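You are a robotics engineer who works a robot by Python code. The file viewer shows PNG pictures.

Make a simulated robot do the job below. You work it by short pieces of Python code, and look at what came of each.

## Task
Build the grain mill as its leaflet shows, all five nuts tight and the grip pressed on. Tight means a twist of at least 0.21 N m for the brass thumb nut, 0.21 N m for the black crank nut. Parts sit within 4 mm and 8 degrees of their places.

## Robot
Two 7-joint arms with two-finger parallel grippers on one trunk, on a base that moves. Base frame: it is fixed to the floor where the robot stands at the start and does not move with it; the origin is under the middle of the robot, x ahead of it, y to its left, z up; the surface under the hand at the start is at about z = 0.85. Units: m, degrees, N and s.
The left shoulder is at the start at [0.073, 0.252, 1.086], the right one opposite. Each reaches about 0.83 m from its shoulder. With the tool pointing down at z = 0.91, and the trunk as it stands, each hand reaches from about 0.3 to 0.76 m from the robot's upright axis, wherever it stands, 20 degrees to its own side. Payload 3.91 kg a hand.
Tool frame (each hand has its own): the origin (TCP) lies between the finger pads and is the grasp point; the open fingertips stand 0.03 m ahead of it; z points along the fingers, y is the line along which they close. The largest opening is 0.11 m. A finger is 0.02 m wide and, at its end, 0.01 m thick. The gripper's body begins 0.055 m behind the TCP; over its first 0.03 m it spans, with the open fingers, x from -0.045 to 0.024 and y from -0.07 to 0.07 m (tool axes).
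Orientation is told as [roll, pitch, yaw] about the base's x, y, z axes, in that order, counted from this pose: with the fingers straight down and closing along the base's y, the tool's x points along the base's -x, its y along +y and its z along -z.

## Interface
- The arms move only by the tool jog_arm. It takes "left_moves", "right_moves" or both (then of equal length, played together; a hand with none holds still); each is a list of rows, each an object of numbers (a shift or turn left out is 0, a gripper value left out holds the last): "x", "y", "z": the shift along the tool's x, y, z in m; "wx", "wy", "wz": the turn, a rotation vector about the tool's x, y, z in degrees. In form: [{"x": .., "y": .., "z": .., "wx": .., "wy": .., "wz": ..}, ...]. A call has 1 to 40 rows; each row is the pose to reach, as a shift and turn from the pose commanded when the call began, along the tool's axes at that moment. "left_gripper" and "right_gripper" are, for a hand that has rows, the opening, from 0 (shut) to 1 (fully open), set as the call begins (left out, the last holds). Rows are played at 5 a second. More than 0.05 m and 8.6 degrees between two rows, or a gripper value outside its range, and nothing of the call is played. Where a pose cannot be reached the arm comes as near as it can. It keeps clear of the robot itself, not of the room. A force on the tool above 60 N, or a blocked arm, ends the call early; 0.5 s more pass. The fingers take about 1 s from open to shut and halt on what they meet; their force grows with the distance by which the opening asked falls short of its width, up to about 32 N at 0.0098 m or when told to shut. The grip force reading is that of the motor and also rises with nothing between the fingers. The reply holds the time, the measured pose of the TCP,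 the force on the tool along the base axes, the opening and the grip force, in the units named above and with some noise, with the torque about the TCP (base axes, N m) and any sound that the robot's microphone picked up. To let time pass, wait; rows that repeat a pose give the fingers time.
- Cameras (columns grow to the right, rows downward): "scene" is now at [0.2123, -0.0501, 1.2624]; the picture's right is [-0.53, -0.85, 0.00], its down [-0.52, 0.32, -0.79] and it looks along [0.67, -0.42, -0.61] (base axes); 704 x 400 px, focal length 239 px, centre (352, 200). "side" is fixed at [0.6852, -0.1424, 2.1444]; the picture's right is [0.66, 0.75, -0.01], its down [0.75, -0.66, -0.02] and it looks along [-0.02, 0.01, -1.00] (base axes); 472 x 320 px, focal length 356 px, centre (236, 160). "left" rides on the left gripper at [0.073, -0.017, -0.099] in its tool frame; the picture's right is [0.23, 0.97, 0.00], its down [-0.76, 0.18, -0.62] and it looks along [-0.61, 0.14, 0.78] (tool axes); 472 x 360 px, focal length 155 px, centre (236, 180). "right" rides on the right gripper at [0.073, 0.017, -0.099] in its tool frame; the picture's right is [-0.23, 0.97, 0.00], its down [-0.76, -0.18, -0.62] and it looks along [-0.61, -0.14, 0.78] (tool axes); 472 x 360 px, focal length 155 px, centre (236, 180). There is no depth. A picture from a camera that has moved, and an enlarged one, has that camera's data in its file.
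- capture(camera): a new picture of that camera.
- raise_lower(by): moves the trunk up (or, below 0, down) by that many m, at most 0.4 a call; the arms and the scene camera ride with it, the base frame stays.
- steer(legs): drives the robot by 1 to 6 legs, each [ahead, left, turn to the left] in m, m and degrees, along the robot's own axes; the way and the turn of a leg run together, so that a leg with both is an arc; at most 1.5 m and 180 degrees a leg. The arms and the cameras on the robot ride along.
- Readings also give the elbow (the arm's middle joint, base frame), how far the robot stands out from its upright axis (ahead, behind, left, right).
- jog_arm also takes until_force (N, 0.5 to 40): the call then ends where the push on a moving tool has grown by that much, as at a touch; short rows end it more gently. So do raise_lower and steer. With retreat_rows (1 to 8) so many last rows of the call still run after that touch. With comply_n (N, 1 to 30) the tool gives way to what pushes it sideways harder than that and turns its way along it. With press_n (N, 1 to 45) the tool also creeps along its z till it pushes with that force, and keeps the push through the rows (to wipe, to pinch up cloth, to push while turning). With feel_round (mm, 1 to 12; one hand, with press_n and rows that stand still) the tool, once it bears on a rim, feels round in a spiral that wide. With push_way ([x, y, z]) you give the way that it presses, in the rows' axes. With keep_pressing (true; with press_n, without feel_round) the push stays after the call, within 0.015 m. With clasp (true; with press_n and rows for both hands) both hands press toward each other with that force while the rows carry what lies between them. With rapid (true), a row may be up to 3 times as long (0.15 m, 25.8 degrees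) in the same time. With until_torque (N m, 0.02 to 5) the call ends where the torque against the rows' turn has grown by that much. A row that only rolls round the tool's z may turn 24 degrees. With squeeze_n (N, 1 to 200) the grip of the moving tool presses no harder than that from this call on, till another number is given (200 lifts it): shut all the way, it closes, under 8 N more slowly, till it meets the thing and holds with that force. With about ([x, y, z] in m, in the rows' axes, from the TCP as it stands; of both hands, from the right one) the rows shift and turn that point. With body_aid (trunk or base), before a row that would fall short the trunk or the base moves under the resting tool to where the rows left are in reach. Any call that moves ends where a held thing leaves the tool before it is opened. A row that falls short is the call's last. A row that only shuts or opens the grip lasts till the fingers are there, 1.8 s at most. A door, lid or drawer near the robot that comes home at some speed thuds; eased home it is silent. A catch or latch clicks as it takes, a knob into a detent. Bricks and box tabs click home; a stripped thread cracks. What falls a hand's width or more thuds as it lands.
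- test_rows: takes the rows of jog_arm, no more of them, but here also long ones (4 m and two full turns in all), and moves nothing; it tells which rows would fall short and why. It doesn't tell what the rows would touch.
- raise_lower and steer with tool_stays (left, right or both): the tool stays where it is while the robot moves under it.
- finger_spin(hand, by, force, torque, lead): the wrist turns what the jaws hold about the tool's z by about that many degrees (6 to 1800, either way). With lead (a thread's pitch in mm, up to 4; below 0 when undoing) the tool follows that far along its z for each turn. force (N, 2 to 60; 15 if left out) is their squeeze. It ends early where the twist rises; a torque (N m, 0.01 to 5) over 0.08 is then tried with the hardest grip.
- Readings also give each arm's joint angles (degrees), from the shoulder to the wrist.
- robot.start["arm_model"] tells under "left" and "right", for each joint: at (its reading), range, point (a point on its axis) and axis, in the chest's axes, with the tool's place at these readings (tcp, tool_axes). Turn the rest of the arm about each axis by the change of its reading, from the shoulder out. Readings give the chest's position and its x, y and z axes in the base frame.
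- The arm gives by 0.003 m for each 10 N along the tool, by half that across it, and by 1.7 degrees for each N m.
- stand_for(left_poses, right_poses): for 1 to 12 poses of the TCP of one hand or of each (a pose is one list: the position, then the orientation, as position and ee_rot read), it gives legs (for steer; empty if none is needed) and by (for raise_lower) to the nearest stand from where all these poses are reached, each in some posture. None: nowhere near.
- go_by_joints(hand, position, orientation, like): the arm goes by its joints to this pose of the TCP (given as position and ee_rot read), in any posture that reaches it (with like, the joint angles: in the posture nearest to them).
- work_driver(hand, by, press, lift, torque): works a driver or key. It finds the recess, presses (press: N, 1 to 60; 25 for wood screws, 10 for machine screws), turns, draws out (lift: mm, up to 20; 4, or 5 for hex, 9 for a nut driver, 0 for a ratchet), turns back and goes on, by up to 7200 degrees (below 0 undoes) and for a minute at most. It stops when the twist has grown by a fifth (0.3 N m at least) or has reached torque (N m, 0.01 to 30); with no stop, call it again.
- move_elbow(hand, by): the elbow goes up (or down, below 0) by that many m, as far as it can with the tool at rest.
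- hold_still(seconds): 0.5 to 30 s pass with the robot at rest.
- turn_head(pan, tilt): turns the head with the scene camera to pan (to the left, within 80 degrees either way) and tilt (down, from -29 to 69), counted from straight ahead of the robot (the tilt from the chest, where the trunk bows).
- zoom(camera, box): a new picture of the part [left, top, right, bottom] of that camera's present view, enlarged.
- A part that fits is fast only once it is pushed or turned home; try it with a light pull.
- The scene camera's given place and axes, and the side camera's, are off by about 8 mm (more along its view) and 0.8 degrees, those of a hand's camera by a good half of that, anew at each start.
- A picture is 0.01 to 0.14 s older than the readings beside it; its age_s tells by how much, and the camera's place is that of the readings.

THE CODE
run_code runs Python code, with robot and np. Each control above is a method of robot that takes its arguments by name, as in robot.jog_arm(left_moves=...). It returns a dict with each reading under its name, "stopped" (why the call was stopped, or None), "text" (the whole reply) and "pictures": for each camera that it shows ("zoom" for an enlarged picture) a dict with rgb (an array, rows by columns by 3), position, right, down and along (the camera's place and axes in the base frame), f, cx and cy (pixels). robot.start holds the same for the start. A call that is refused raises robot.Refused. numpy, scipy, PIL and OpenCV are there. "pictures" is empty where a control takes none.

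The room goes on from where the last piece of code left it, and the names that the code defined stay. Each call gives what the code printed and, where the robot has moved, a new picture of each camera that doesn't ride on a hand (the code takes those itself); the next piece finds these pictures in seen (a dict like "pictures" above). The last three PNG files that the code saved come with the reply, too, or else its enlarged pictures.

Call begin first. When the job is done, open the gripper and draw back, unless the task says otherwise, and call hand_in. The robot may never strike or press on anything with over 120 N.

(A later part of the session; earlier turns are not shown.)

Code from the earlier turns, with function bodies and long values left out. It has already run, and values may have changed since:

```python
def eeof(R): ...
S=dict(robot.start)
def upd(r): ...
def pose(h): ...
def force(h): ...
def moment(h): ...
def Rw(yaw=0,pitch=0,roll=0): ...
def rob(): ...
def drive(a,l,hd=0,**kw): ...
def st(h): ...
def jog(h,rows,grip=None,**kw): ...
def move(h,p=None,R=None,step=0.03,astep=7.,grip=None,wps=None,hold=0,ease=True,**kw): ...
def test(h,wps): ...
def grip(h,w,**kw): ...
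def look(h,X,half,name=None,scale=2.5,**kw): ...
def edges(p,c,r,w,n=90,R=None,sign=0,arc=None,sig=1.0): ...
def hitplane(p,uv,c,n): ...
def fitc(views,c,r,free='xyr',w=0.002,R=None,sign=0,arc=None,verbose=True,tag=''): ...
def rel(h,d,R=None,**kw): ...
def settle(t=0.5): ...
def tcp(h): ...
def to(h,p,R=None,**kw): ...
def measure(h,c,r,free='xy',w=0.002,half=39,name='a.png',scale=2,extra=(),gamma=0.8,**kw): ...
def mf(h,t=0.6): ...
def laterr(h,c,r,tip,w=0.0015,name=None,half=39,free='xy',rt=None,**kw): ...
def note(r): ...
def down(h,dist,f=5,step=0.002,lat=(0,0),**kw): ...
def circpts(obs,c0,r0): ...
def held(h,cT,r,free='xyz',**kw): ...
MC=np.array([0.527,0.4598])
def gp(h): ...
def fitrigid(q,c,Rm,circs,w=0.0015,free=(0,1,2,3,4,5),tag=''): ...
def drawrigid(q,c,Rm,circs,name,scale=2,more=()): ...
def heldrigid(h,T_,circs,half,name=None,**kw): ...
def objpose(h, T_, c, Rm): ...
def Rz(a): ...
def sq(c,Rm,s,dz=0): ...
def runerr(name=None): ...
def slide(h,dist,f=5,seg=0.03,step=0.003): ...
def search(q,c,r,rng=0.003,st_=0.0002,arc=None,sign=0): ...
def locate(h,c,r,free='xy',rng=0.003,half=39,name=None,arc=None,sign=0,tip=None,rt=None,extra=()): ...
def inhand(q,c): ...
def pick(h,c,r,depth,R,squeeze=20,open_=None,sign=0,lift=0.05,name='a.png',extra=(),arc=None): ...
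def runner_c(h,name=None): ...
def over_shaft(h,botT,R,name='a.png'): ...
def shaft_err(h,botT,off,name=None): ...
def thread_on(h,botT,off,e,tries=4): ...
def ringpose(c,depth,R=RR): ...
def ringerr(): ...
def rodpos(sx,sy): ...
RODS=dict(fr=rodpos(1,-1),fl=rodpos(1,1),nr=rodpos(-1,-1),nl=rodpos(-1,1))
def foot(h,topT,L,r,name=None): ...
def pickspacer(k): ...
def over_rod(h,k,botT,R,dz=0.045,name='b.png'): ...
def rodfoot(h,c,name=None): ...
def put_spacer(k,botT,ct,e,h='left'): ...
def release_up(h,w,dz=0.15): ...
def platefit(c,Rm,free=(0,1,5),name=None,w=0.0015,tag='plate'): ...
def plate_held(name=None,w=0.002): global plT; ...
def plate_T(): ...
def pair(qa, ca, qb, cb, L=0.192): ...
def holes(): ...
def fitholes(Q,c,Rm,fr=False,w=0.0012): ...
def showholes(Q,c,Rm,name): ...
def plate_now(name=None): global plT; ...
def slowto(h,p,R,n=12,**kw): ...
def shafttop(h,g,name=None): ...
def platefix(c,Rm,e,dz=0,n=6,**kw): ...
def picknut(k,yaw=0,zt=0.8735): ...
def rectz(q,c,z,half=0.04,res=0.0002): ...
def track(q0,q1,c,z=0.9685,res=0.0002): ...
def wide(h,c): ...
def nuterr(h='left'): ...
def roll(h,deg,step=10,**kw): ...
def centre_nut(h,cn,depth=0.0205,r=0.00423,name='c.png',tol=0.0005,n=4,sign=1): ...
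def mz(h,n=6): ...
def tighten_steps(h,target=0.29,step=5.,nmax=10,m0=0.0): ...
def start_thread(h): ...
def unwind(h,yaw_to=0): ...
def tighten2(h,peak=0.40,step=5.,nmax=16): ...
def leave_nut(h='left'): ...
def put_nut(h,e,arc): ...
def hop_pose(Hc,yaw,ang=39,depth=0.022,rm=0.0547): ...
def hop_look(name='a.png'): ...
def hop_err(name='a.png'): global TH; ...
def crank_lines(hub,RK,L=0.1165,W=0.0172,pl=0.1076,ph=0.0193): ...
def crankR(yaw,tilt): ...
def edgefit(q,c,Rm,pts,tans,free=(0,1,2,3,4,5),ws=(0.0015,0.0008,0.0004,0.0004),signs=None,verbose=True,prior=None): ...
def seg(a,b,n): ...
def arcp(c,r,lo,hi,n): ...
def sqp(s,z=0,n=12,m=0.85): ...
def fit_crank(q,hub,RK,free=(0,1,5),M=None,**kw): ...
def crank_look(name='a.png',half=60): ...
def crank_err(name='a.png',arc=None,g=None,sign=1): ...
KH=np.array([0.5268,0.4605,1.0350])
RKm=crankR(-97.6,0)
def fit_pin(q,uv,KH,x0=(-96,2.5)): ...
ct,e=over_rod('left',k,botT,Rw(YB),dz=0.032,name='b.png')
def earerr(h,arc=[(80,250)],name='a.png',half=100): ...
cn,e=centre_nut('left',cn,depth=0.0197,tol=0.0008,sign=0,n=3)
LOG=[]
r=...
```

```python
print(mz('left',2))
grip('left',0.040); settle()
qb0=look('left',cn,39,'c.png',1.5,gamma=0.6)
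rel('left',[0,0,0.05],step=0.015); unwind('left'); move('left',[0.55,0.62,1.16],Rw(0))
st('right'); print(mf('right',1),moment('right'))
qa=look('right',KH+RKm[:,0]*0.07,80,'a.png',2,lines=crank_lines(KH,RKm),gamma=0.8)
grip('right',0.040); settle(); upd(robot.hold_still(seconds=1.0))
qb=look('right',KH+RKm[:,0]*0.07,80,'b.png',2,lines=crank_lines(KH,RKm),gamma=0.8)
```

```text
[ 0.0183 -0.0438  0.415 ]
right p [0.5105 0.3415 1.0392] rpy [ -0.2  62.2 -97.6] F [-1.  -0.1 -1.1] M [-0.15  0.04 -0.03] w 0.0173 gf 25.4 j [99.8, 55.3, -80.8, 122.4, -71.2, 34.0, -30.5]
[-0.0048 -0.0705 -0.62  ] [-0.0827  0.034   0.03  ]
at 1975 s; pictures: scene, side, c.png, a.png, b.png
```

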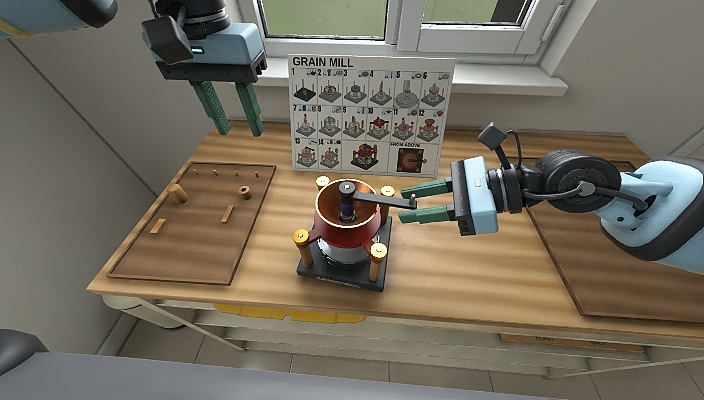

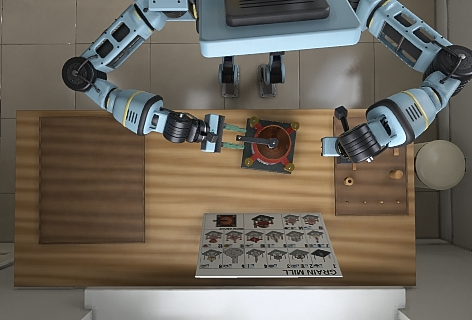

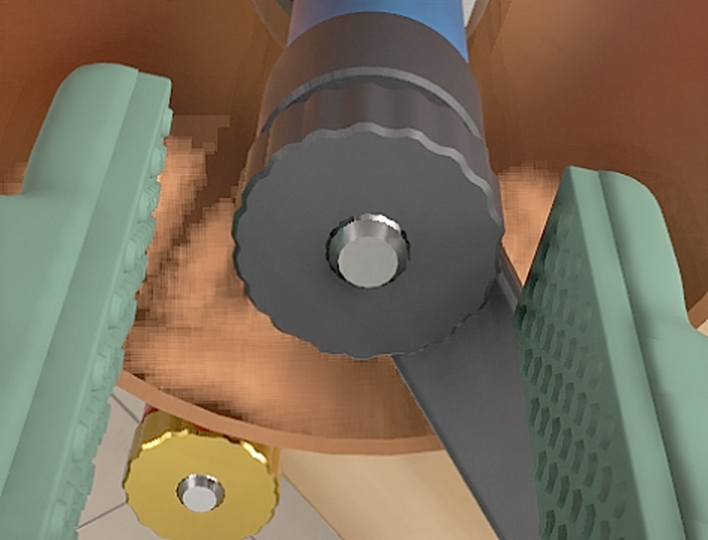

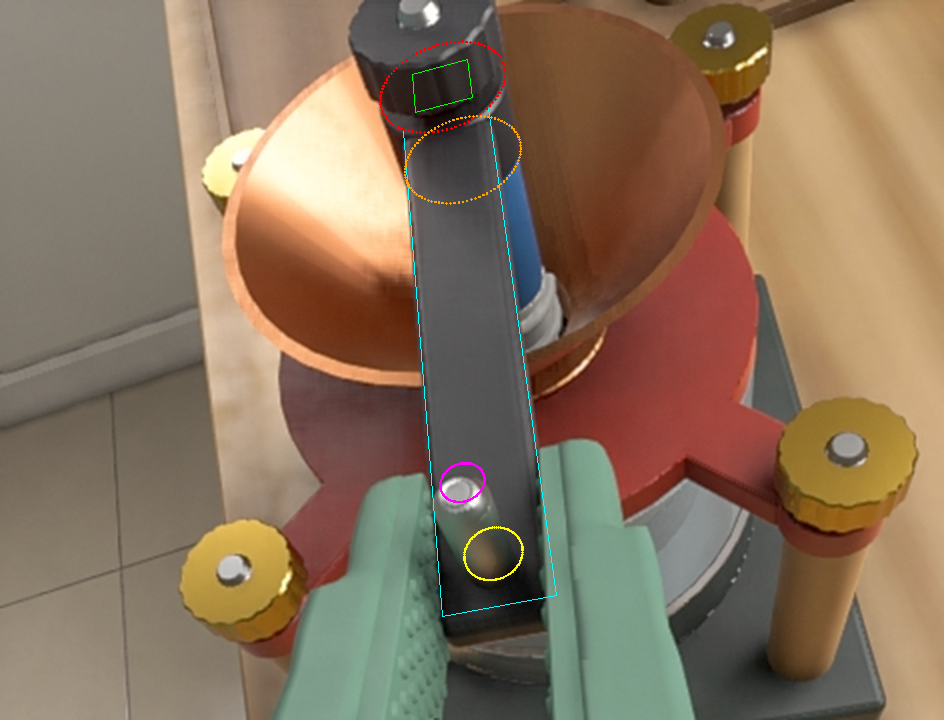

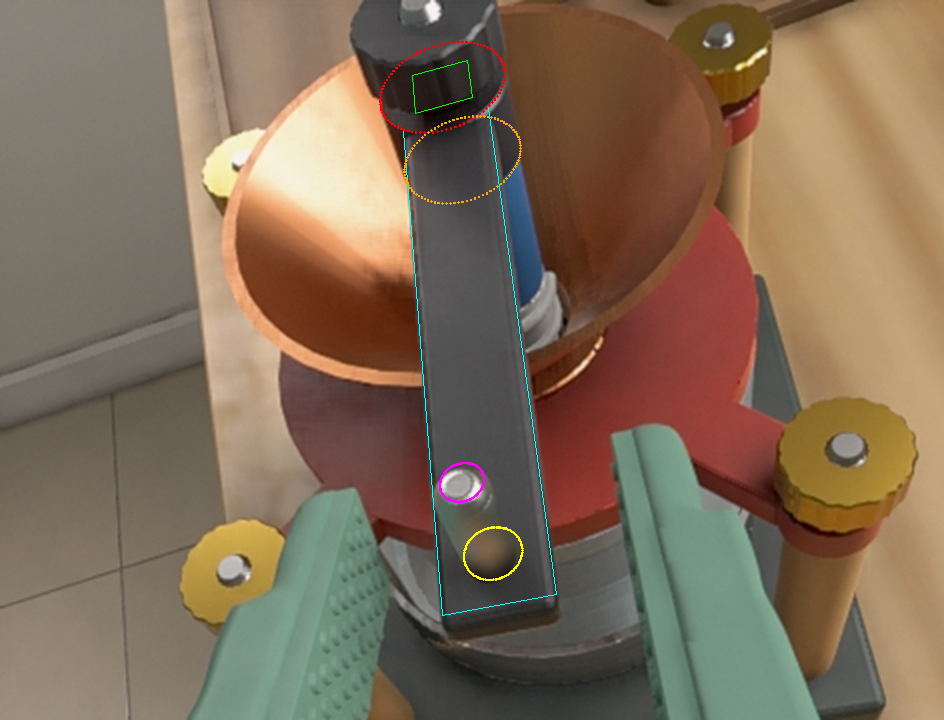

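```python
p,R=pose('right'); rel('right',-R[:,2]*0.07,step=0.012)
NUTY={'fl':-129.1,'nl':-139.3,'nr':-111.8,'fr':-111.7}
def regrip(k,yaw):
    c=np.r_[RODS[k][:2],0.984]; R=Rw(yaw)
    move('left',[c[0],c[1],1.13],R,astep=8,grip=0.036/0.11); to('left',c+[0,0,0.06],R,step=0.02); settle()
    c,_,e,q=locate('left',c,0.00423,sign=0,rng=0.004)
    r,p,F=down('left',-e[2]-0.0195,3,step=0.003,lat=e[:2])
    return centre_nut('left',c,depth=0.0195,tol=0.0008,sign=0,n=3)
cn,e=regrip('fl',50.9)
look('scene',cn,50,'b.png',1.5,gamma=0.8)
```

```text
c [0.6046 0.5176 0.984 ] d 8.46 good 89 tool [ 0.84 -0.45 58.46] err [ -0.26  -1.06 -58.45]
   down: stopped False tcp [0.6032 0.5171 1.0052] F [0.4 0.3 0.3] M [-0.02 -0.02  0.02]
  c [0.6037 0.517  0.984 ] d 8.46 good 75 tool [-0.26 -0.41 21.22] err [  0.46  -0.09 -21.22]
  c [0.6045 0.5184 0.984 ] d 8.46 good 75 tool [ 0.2   0.37 19.66] err [ -0.46   0.04 -19.65]
at 1986 s; pictures: scene, side, c.png, b.png
```

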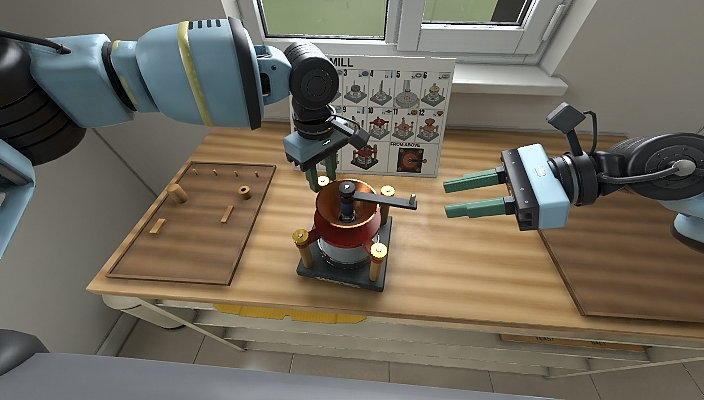

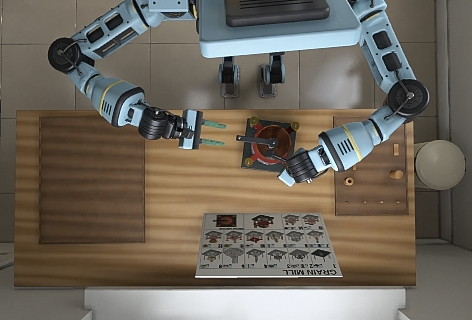

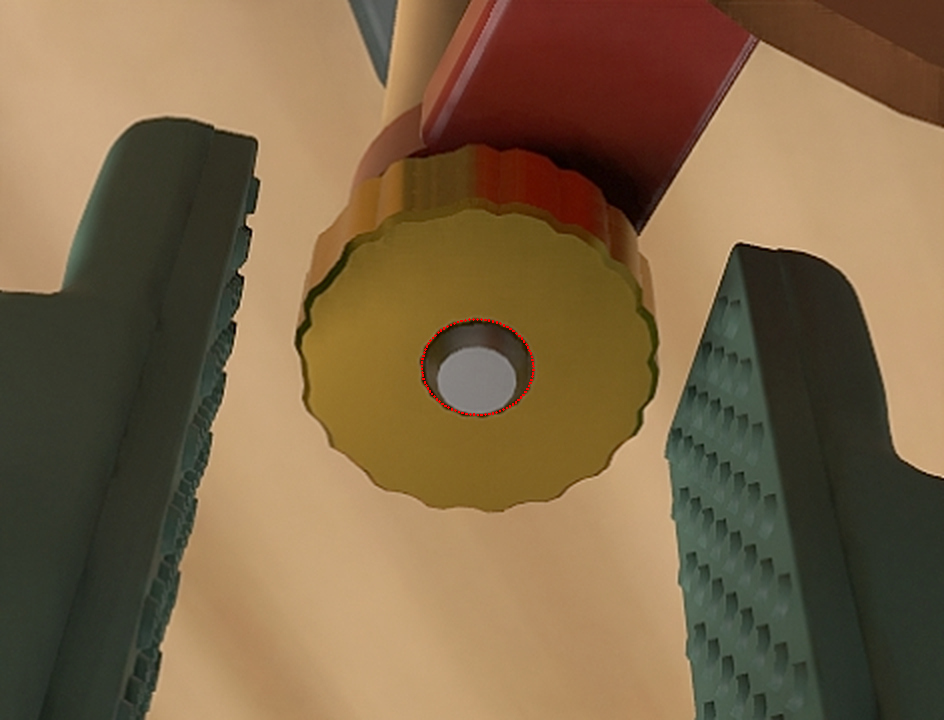

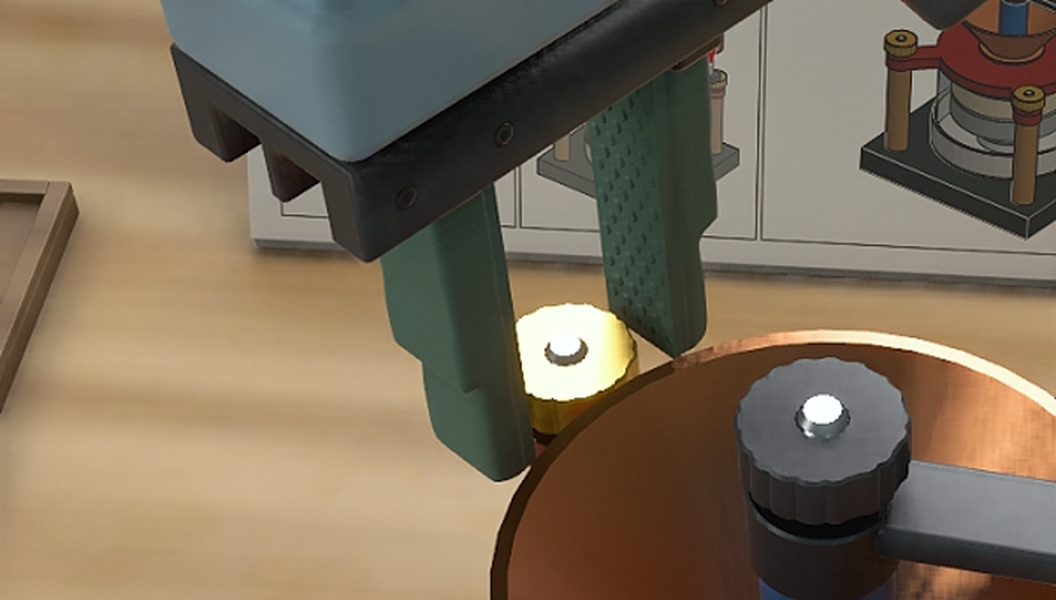

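```python
def fine_tighten(h='left',step=2.0,nmax=30,lim=0.58):
    L=[]
    for i in range(nmax):
        r=jog(h,[dict(wz=step*(j+1)/3) for j in range(3)]); ma=moment(h)[2]; y=eeof(pose(h)[1])[2]
        print(i,'yaw',y.round(1),'Mz',round(ma,2),'F',force(h).round(1),'w',S[h+'_gripper_width']); L.append(ma)
        if ma>lim or r['stopped']: break
    print('rest',mz(h,2).round(2)); return L
grip('left',0,squeeze_n=200); settle(); st('left')
L=fine_tighten()
c,_,e,q=locate('left',cn,0.00423,sign=0,name='c.png')
```

```text
left p [0.6043 0.518  1.0042] rpy [-0.   0.2 51.5] F [-0.8  0.2 -0.1] M [0.02 0.05 0.09] w 0.0253 gf 32.1 j [127.3, 24.4, -104.0, 89.8, 102.5, -81.8, 114.6]
0 yaw 50.4 Mz 0.52 F [ 3.1  0.2 -0.4] w 0.0253
1 yaw 48.3 Mz 0.56 F [-0.3  1.1 -0.2] w 0.0253
2 yaw 45.9 Mz 0.48 F [0.8 0.9 2.2] w 0.0253
3 yaw 43.7 Mz 0.33 F [3.8 0.2 0.9] w 0.0255
4 yaw 42.0 Mz 0.51 F [0.2 0.8 2.6] w 0.0256
5 yaw 40.1 Mz 0.46 F [ 2.1 -0.1 -0.1] w 0.0255
6 yaw 37.9 Mz 0.44 F [ 0.2 -2.7 -0.5] w 0.0262
7 yaw 35.8 Mz 0.43 F [ 0.9 -0.8 -0.3] w 0.0263
8 yaw 33.7 Mz 0.36 F [ 0.6 -3.1  0. ] w 0.0261
9 yaw 31.7 Mz 0.38 F [ 1.9 -3.5  0.6] w 0.0262
10 yaw 30.1 Mz 0.41 F [ 2.  -1.7  0.8] w 0.0265
11 yaw 27.9 Mz 0.31 F [0.7 1.4 0.4] w 0.0265
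12 yaw 25.4 Mz 0.34 F [-1.3  0.   1.6] w 0.0269
13 yaw 23.5 Mz 0.32 F [0.  0.3 0.1] w 0.027
14 yaw 21.3 Mz 0.26 F [-0.5  0.6  2.3] w 0.027
15 yaw 19.4 Mz 0.24 F [-0.1 -1.1 -2.5] w 0.027
16 yaw 17.7 Mz 0.17 F [ 1.2 -0.7  0.3] w 0.027
17 yaw 15.3 Mz 0.16 F [ 0.6  0.7 -0.2] w 0.0269
18 yaw 13.6 Mz 0.17 F [-0.5  1.3 -0.9] w 0.0269
19 yaw 11.5 Mz 0.15 F [ 0.2 -0.4  0.4] w 0.0265
20 yaw 9.4 Mz 0.06 F [0.2 0.1 2.8] w 0.0266
21 yaw 7.2 Mz 0.03 F [-3.3  0.3  0.4] w 0.0262
22 yaw 5.1 Mz 0.04 F [-0.4  0.9  2.8] w 0.0256
23 yaw 3.3 Mz -0.03 F [ 0.4 -1.   2.9] w 0.026
24 yaw 1.2 Mz -0.11 F [-0.4 -0.3 -1.3] w 0.0257
25 yaw -0.5 Mz 0.13 F [ 0.2 -1.  -0.1] w 0.025
26 yaw -2.3 Mz 0.31 F [-0.6 -0.1  0.5] w 0.0249
27 yaw -4.0 Mz 0.45 F [ 2.6 -0.2  1. ] w 0.025
28 yaw -6.0 Mz 0.52 F [ 2.2 -0.4  0.3] w 0.0254
29 yaw -7.8 Mz 0.51 F [-0.3 -0.5 -0.1] w 0.0257
rest [ 0.01 -0.    0.5 ]
  c [0.604 0.519 0.984] d 8.46 good 85 tool [-0.24 -0.19 19.18] err [  0.23  -0.22 -19.18]
at 2014 s; pictures: scene, side, c.png
```

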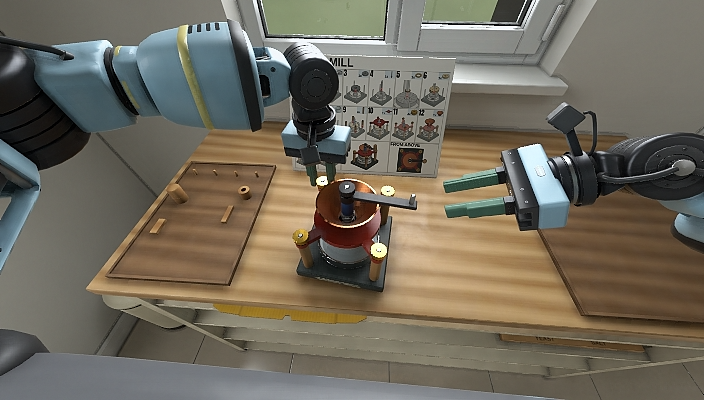

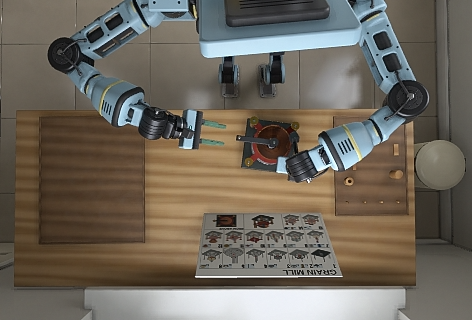

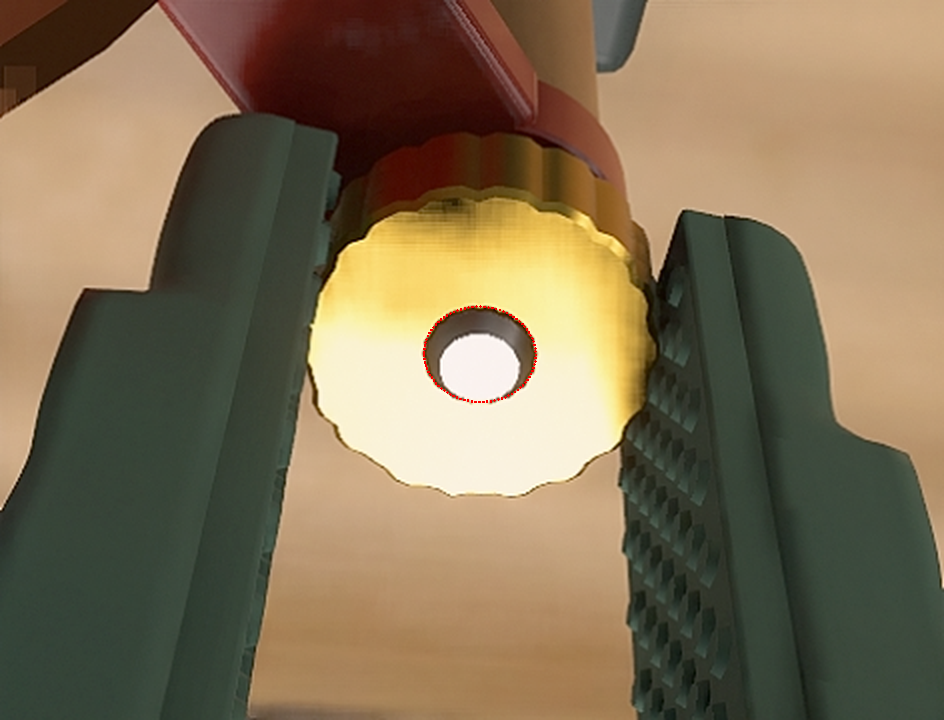

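```python
def leave2():
    grip('left',0.036); settle(); rel('left',[0,0,0.06],step=0.012); rel('left',[0,0,0.07])
leave2()
p,R=pose('right'); move('right',[0.49,0.14,1.12],R)
def seat_tighten(h='left',step=2.0,nmax=22):
    L=[]; w0=None
    for i in range(nmax):
        r=jog(h,[dict(wz=step*(j+1)/3) for j in range(3)]); ma=moment(h)[2]; y=eeof(pose(h)[1])[2]; w=S[h+'_gripper_width']; m=mz(h,2)[2]
        w0=w if w0 is None else min(w0,w)
        print(i,'yaw',y.round(1),'Mz',round(ma,2),'rest',round(m,2),'F',force(h).round(1),'w',w); L.append((ma,m))
        if ma>0.6 or m>0.40 or r['stopped'] or w>w0+0.0009: break
    return L
cn,e=regrip('nl',-49.3)
grip('left',0,squeeze_n=200); settle(); st('left')
L=seat_tighten()
c,_,e,q=locate('left',cn,0.00423,sign=0,name='c.png')
```

```text
c [0.4694 0.5371 0.984 ] d 8.46 good 90 tool [ 0.46  0.69 59.2 ] err [  0.23   0.67 -59.2 ]
   down: stopped False tcp [0.469  0.5379 1.004 ] F [-0.3  0.   0.2] M [ 0.03 -0.05  0.  ]
  c [0.4686 0.5373 0.984 ] d 8.46 good 84 tool [-0.17 -0.69 19.95] err [ -0.42  -0.64 -19.95]
left p [0.4675 0.5372 1.0047] rpy [  0.3   0.4 -49.2] F [-1.3  0.2 -0.8] M [-0.04  0.02  0.01] w 0.0253 gf 32.3 j [124.0, 36.1, -97.0, 121.9, 96.9, -85.3, 36.1]
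0 yaw -50.3 Mz 0.43 rest 0.24 F [-0.6 -0.7  2.9] w 0.0253
1 yaw -52.3 Mz 0.42 rest 0.22 F [ 0.8 -0.4 -0.4] w 0.0253
2 yaw -54.1 Mz 0.46 rest 0.29 F [ 0.5  0.7 -0.6] w 0.0253
3 yaw -56.6 Mz 0.46 rest 0.2 F [-2.7 -0.2 -0.6] w 0.0253
4 yaw -58.3 Mz 0.43 rest 0.2 F [-2.1 -1.1 -0.2] w 0.0253
5 yaw -60.1 Mz 0.46 rest 0.23 F [-1.4 -0.2  0.1] w 0.0253
6 yaw -62.2 Mz 0.51 rest 0.2 F [-0.2 -0.1 -0.3] w 0.0253
7 yaw -64.1 Mz 0.51 rest 0.29 F [-0.3  0.8 -0.2] w 0.0253
8 yaw -66.4 Mz 0.38 rest 0.22 F [-3.1  0.6  2.1] w 0.0253
9 yaw -68.2 Mz 0.46 rest 0.27 F [-2.   0.1  1. ] w 0.0253
10 yaw -70.1 Mz 0.54 rest 0.23 F [-0.1  0.1 -0.8] w 0.0253
11 yaw -71.9 Mz 0.55 rest 0.27 F [-0.2  0.9  2.5] w 0.0253
12 yaw -74.1 Mz 0.57 rest 0.24 F [0.6 0.2 0.4] w 0.0253
13 yaw -76.5 Mz 0.53 rest 0.24 F [-1.   0.2  0.3] w 0.0252
14 yaw -78.1 Mz 0.57 rest 0.28 F [ 3.4 -0.4  0.2] w 0.0252
15 yaw -80.5 Mz 0.37 rest 0.24 F [ 2.4 -0.8  0.5] w 0.0252
16 yaw -82.5 Mz 0.57 rest 0.52 F [-0.4 -1.  -0.7] w 0.0253
  c [0.4688 0.5367 0.984 ] d 8.46 good 73 tool [-0.65 -0.19 20.47] err [ -0.17  -0.53 -20.48]
at 2060 s; pictures: scene, side, c.png
```

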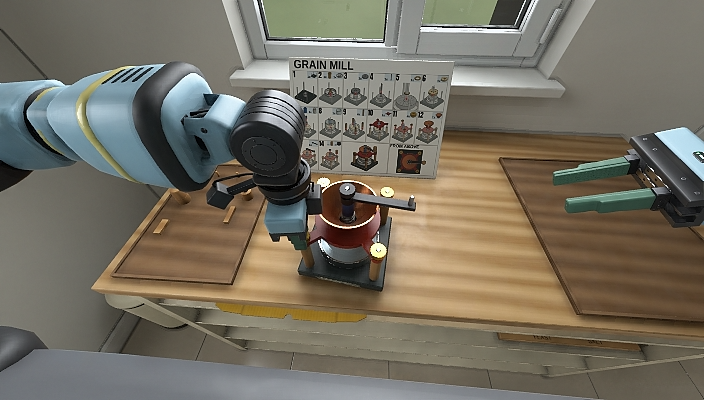

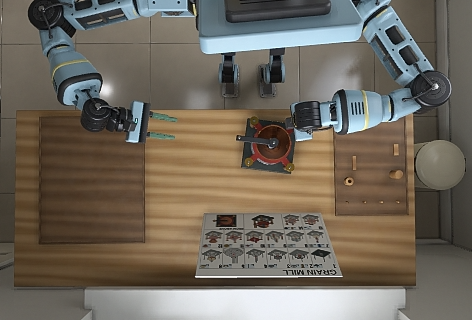

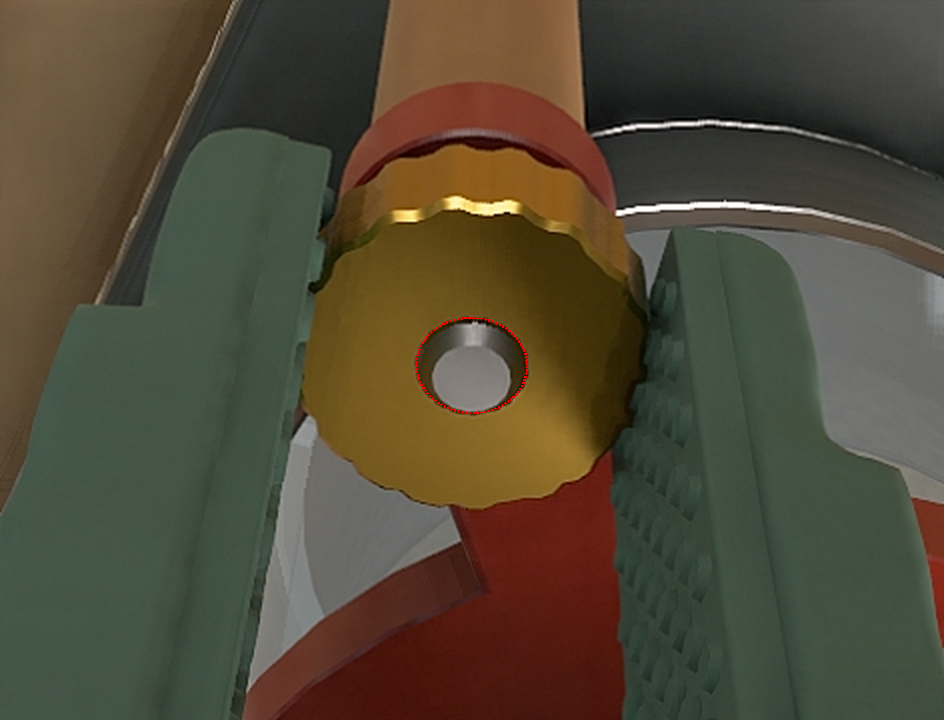

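```python
leave2()
move('left',[0.47,0.54,1.135],Rw(0),astep=8)
drive(0.074,0.378); print(rob())
c=np.r_[RODS['nr'][:2],1.0035]; print(test('left',[(c+[0,0,0.13],Rw(23)),(c,Rw(23)),(c,Rw(-25))]))
c=np.r_[RODS['fr'][:2],1.0035]; print(test('left',[(c+[0,0,0.13],Rw(-22)),(c,Rw(-22)),(c,Rw(-70))]))
def regrip(k,yaw,depth=0.0205):
    c=np.r_[RODS[k][:2],0.984]; R=Rw(yaw)
    move('left',[c[0],c[1],1.135],R,astep=8,grip=0.036/0.11); to('left',c+[0,0,0.06],R,step=0.02); settle()
    c,_,e,q=locate('left',c,0.00423,sign=0,rng=0.004)
    r,p,F=down('left',-e[2]-depth,3,step=0.003,lat=e[:2])
    return centre_nut('left',c,depth=depth,tol=0.0008,sign=0,n=3)
cn,e=regrip('nr',23.2)
look('right',[0.5125,0.354,1.05],60,'a.png',2,gamma=0.8)
look('scene',[0.48,0.38,1.03],70,'b.png',1.5,gamma=0.8)
```

```text
drive None [ 0.073  0.378 -0.2  ]
[ 0.073  0.378 -0.2  ]
every row is in reach
every row is in reach
  c [0.4514 0.4014 0.984 ] d 8.46 good 87 tool [ 1.06 -1.42 60.14] err [ -0.41  -1.77 -60.14]
   down: stopped False tcp [0.4505 0.4035 1.0051] F [-0.1 -0.  -0.1] M [-0.   -0.01  0.01]
  c [0.4509 0.4017 0.984 ] d 8.46 good 77 tool [ 0.35 -1.81 21.11] err [  0.4   -1.79 -21.11]
  c [0.4512 0.4012 0.984 ] d 8.46 good 75 tool [-0.36  0.12 21.25] err [  0.27   0.26 -21.25]
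at 2078 s; pictures: scene, side, c.png, a.png, b.png
```

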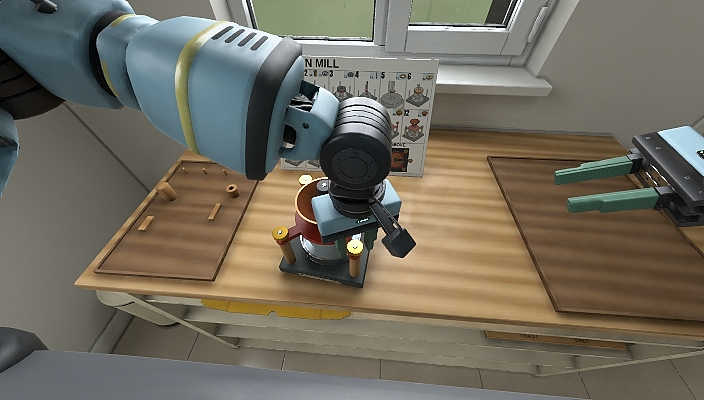

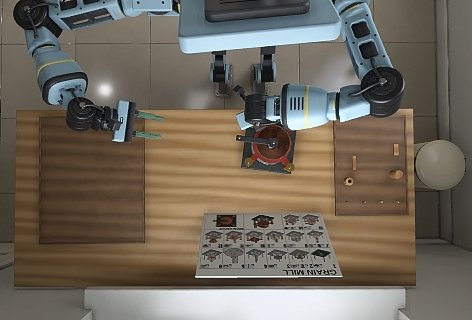

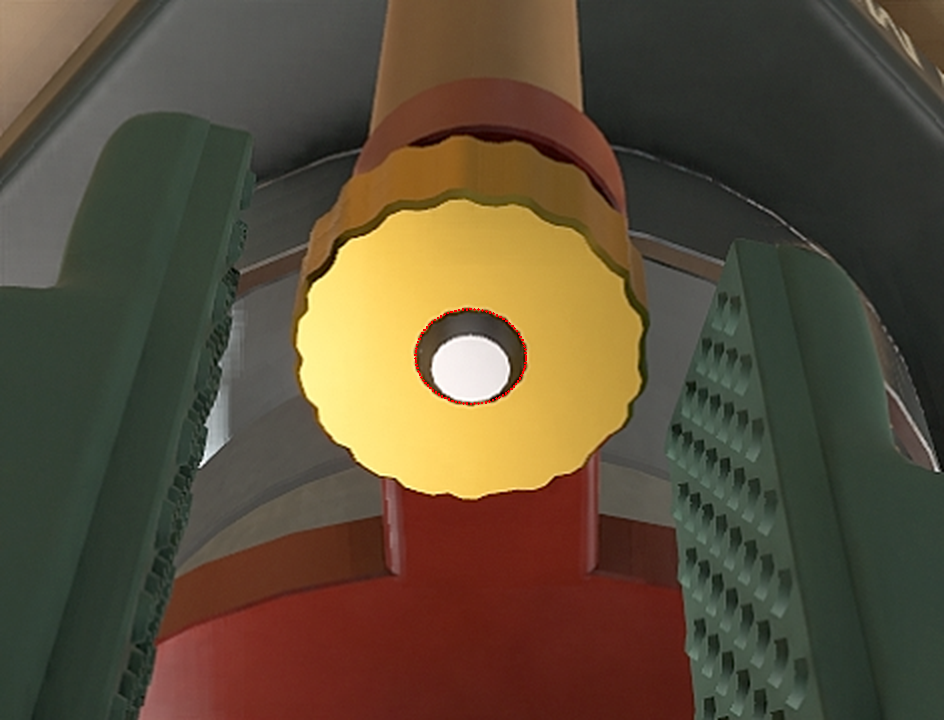

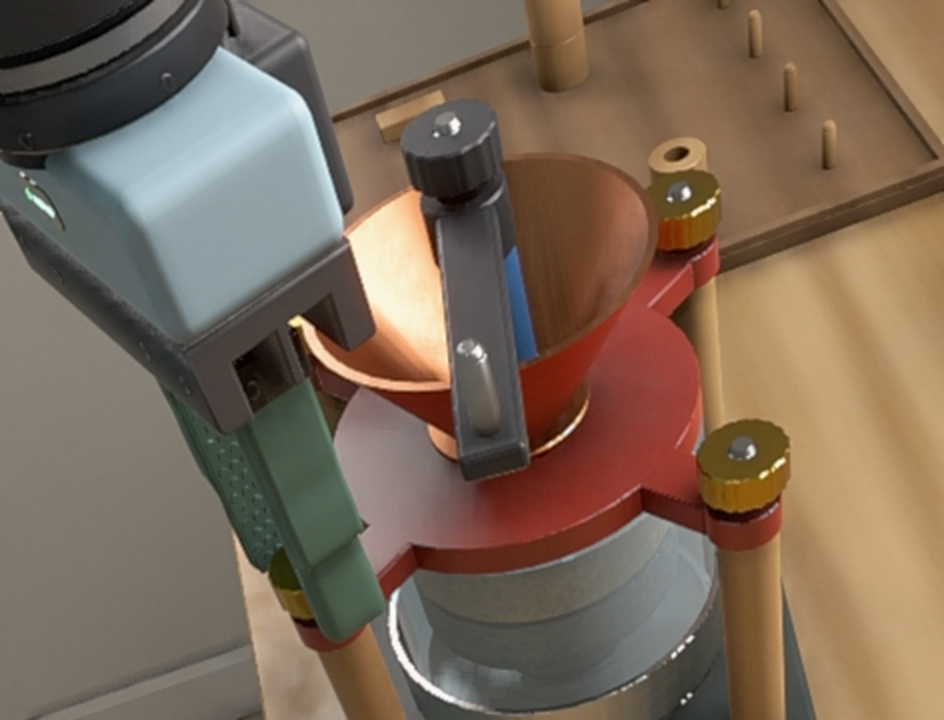

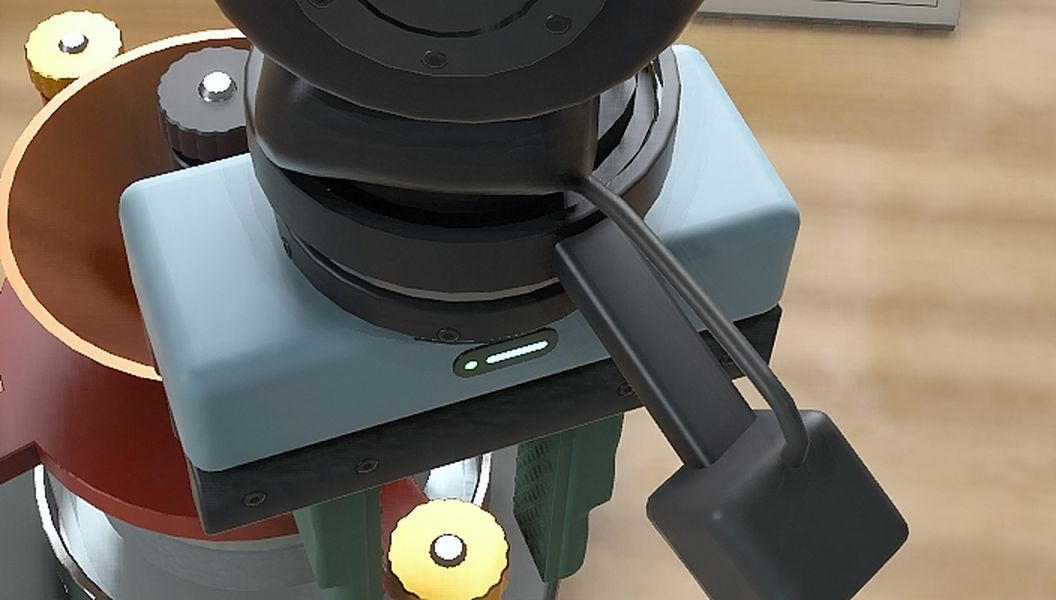

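```python
rel('left',[0,0,-0.001]); settle()
grip('left',0,squeeze_n=200); settle(); st('left')
L=seat_tighten(nmax=25)
c,_,e,q=locate('left',cn,0.00423,sign=0,name='c.png')
```

```text
left p [0.4512 0.4018 1.0043] rpy [ 0.1  0.  23.4] F [-0.6  3.2 -0.6] M [0.02 0.04 0.  ] w 0.0253 gf 32.3 j [136.7, 16.2, -109.7, 114.5, 106.3, -69.9, 115.0]
0 yaw 22.4 Mz 0.43 rest 0.16 F [-0.5  2.7  0.5] w 0.0253
1 yaw 20.4 Mz 0.35 rest 0.18 F [-1.5  5.6  0.2] w 0.0253
2 yaw 18.4 Mz 0.44 rest 0.2 F [1.2 2.6 2.9] w 0.0253
3 yaw 16.4 Mz 0.37 rest 0.2 F [-0.5  5.8  3. ] w 0.0253
4 yaw 14.6 Mz 0.45 rest 0.23 F [0.  3.3 3.1] w 0.0253
5 yaw 12.6 Mz 0.46 rest 0.24 F [0.3 3.7 1.9] w 0.0253
6 yaw 10.4 Mz 0.41 rest 0.24 F [ 0.3  3.3 -0.2] w 0.0253
7 yaw 8.0 Mz 0.25 rest 0.14 F [-0.5  0.1 -4.9] w 0.0253
8 yaw 6.2 Mz 0.53 rest 0.22 F [-1.5 -0.5  0.3] w 0.0253
9 yaw 4.5 Mz 0.52 rest 0.2 F [-1.8  1.9  0.9] w 0.0253
10 yaw 2.6 Mz 0.51 rest 0.24 F [-0.5  2.6 -0.1] w 0.0253
11 yaw 0.3 Mz 0.49 rest 0.22 F [-0.2  3.3  0.4] w 0.0253
12 yaw -1.7 Mz 0.46 rest 0.22 F [-0.4  0.   0.2] w 0.0253
13 yaw -3.4 Mz 0.43 rest 0.24 F [-0.4  3.1  0.5] w 0.0253
14 yaw -5.2 Mz 0.51 rest 0.54 F [-1.   2.3  1.5] w 0.0251
  c [0.4507 0.4018 0.984 ] d 8.46 good 86 tool [ 0.39 -0.17 20.49] err [ -0.41  -0.14 -20.49]
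at 2109 s; pictures: scene, side, c.png
```

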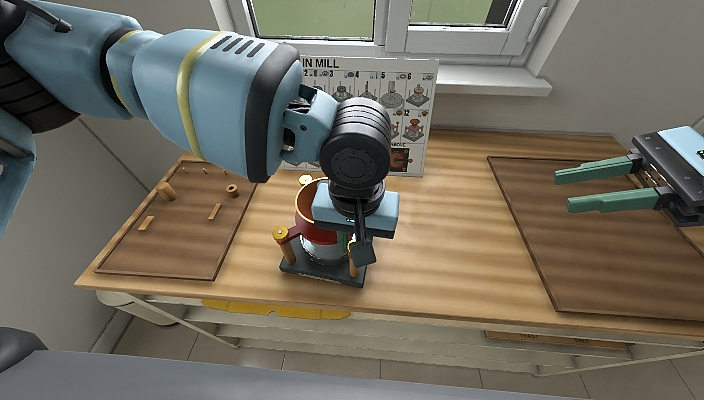

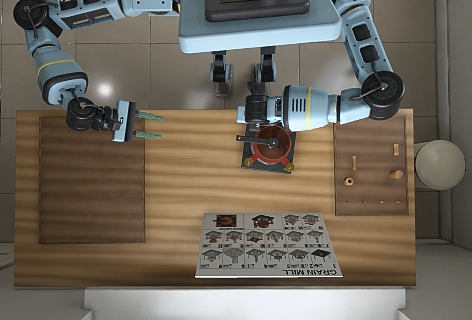

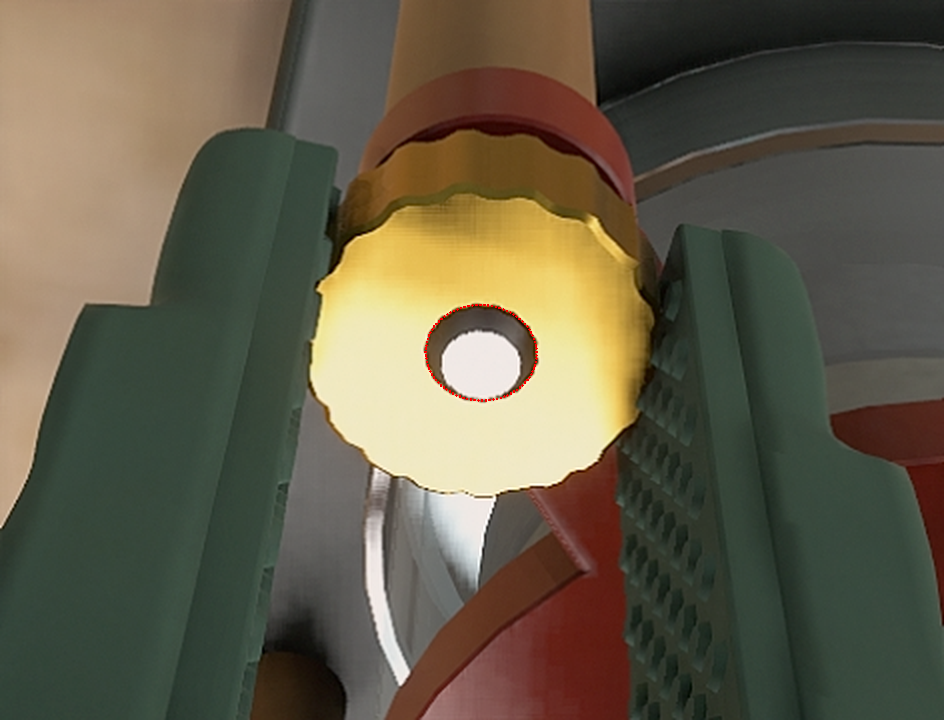

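```python
leave2()
cn,e=regrip('fr',-21.7)
look('right',[0.55,0.37,1.04],60,'a.png',2,gamma=0.8)
look('scene',[0.55,0.38,1.03],60,'b.png',1.5,gamma=0.8)
```

```text
c [0.5853 0.3842 0.984 ] d 8.46 good 89 tool [ 1.62 -0.34 61.72] err [ -1.5    0.37 -61.72]
   down: stopped False tcp [0.5855 0.3849 1.0032] F [-0.  0.  0.] M [0.04 0.03 0.02]
  c [0.5853 0.3841 0.984 ] d 8.46 good 84 tool [-0.01 -0.86 19.18] err [ -0.24  -0.78 -19.18]
  c [0.5857 0.3836 0.984 ] d 8.46 good 84 tool [ 0.31  0.11 20.81] err [ -0.18   0.24 -20.81]
at 2123 s; pictures: scene, side, c.png, a.png, b.png
```

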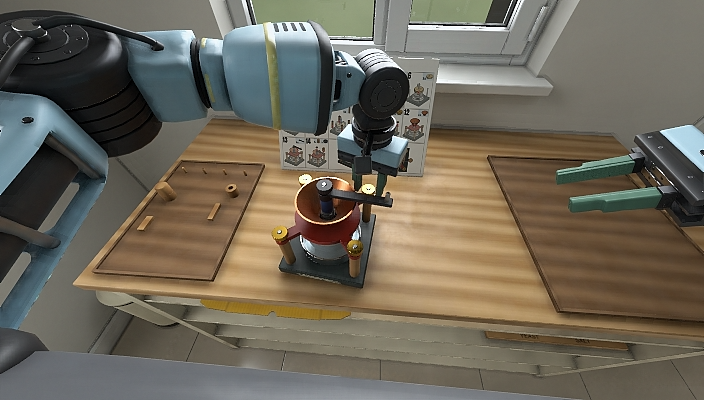

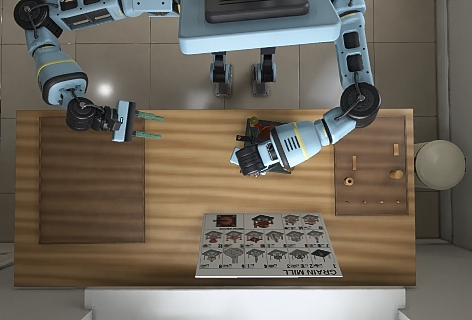

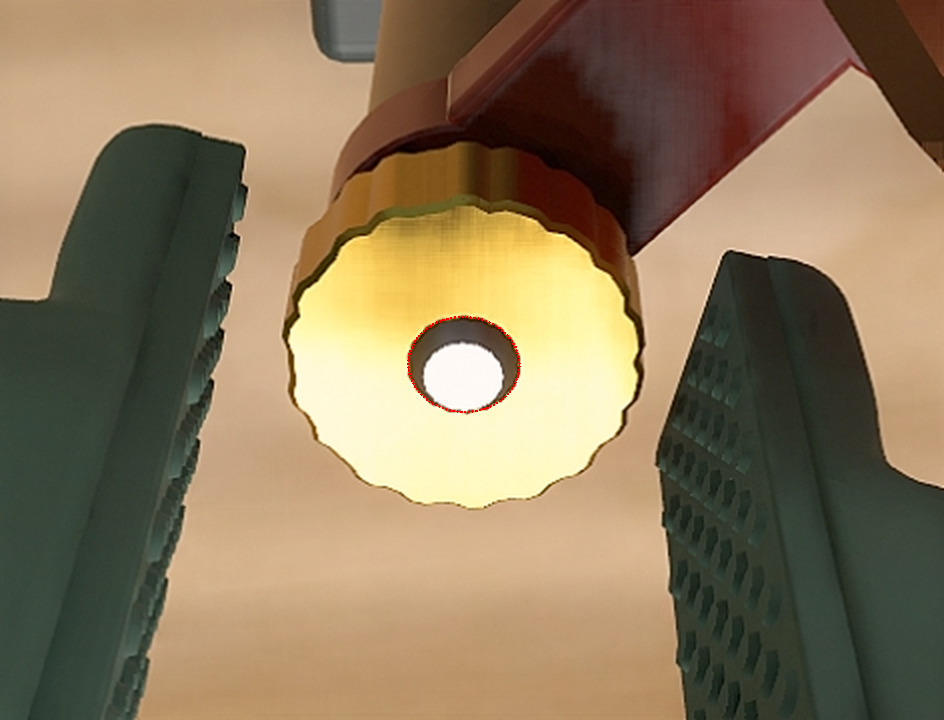

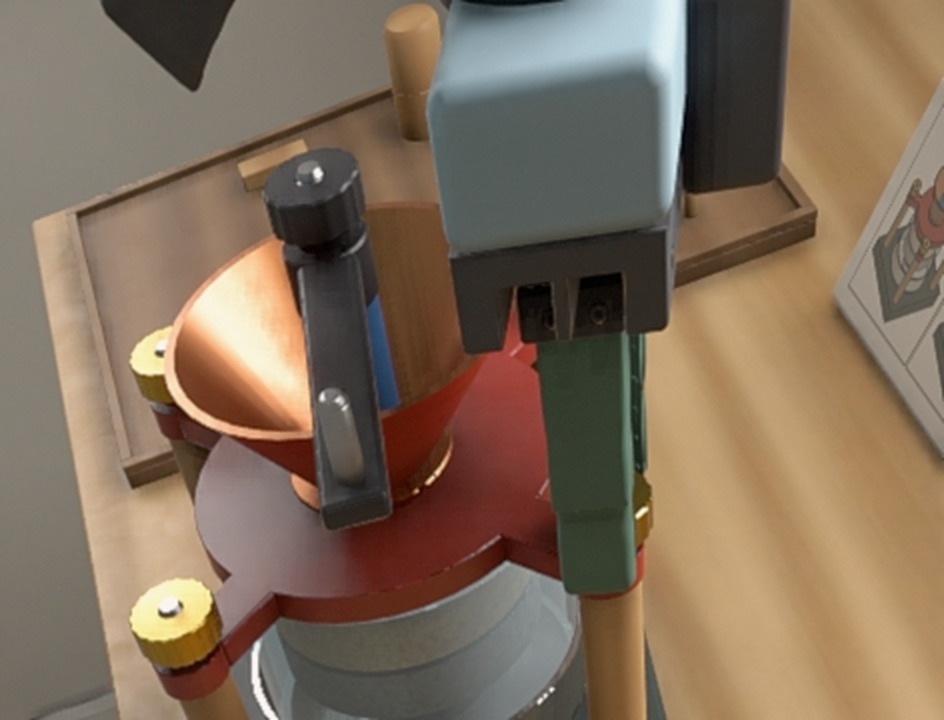

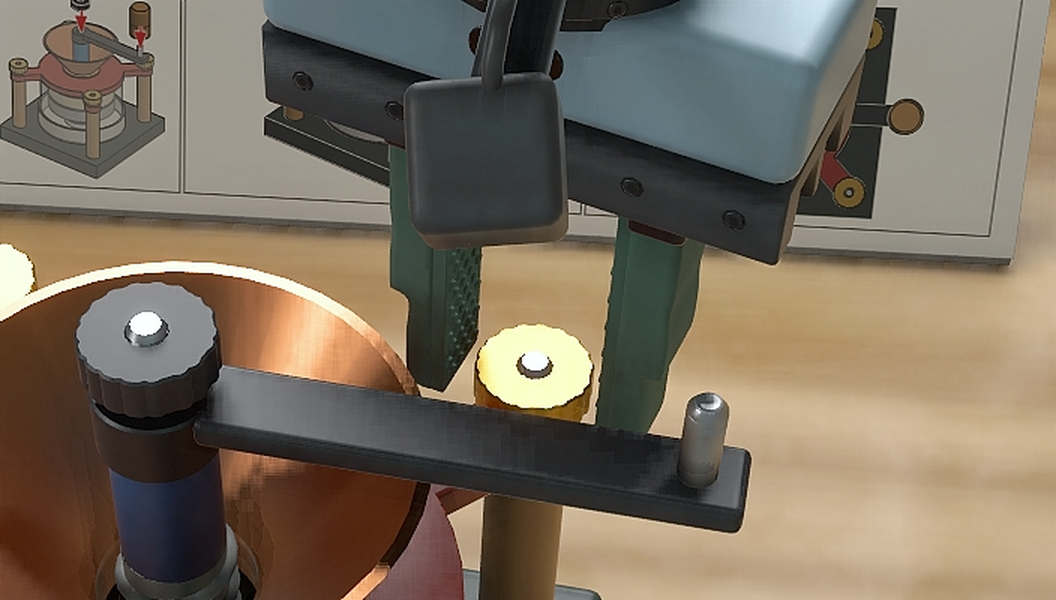

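```python
grip('left',0,squeeze_n=200); settle(); st('left')
L=seat_tighten(nmax=22)
c,_,e,q=locate('left',cn,0.00423,sign=0,name='c.png')
look('scene',[0.55,0.38,1.03],60,'b.png',1.5,gamma=0.8)
```

```text
left p [0.5856 0.3836 1.0043] rpy [  0.2  -0.1 -21.7] F [0.3 0.8 0.2] M [-0.01  0.01  0.05] w 0.0252 gf 31.7 j [126.8, 10.3, -104.2, 82.7, 104.5, -80.4, 47.9]
0 yaw -22.8 Mz 0.45 rest 0.2 F [2.7 1.9 0.4] w 0.0252
1 yaw -24.6 Mz 0.4 rest 0.22 F [ 1.7 -0.8 -0.3] w 0.0252
2 yaw -27.0 Mz 0.41 rest 0.18 F [ 3.2 -0.5  0.5] w 0.0252
3 yaw -28.8 Mz 0.41 rest 0.2 F [ 2.9 -0.1  0. ] w 0.0252
4 yaw -30.7 Mz 0.46 rest 0.22 F [ 3.2 -0.4  0.4] w 0.0252
5 yaw -33.0 Mz 0.45 rest 0.19 F [ 3.4 -0.7  0.7] w 0.0252
6 yaw -34.6 Mz 0.48 rest 0.24 F [ 3.5  0.9 -0.4] w 0.0252
7 yaw -36.6 Mz 0.51 rest 0.24 F [2.2 0.8 0.4] w 0.0252
8 yaw -39.1 Mz 0.42 rest 0.2 F [0.1 1.1 0.6] w 0.0252
9 yaw -40.7 Mz 0.53 rest 0.22 F [ 0.3 -0.2 -0.6] w 0.0252
10 yaw -42.8 Mz 0.5 rest 0.25 F [ 2.8 -3.   1.1] w 0.0252
11 yaw -44.7 Mz 0.53 rest 0.24 F [2.9 0.6 1.1] w 0.0252
12 yaw -46.5 Mz 0.55 rest 0.29 F [ 2.8 -2.5  0.5] w 0.0254
13 yaw -48.7 Mz 0.44 rest 0.25 F [-0.3  0.7  0.8] w 0.0254
14 yaw -51.1 Mz 0.5 rest 0.25 F [-0.1 -0.2 -0.5] w 0.0254
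15 yaw -52.6 Mz 0.6 rest 0.29 F [-0.1  3.   1. ] w 0.0254
16 yaw -54.9 Mz 0.55 rest 0.3 F [ 0.   3.3 -0.1] w 0.0254
17 yaw -56.6 Mz 0.53 rest 0.3 F [ 0.3 -0.4 -0.8] w 0.0254
18 yaw -59.4 Mz 0.29 rest 0.18 F [-1.8  0.4 -3.7] w 0.0255
19 yaw -60.8 Mz 0.52 rest 0.24 F [-1.1 -0.8 -3. ] w 0.0255
20 yaw -62.9 Mz 0.52 rest 0.25 F [ 1.8  0.8 -2.8] w 0.0257
21 yaw -65.0 Mz 0.49 rest 0.29 F [ 3.3 -0.3 -2.5] w 0.0257
  c [0.5851 0.3846 0.984 ] d 8.46 good 81 tool [ 0.72 -0.22 20.26] err [ -0.51   0.55 -20.26]
at 2165 s; pictures: scene, side, c.png, b.png
```

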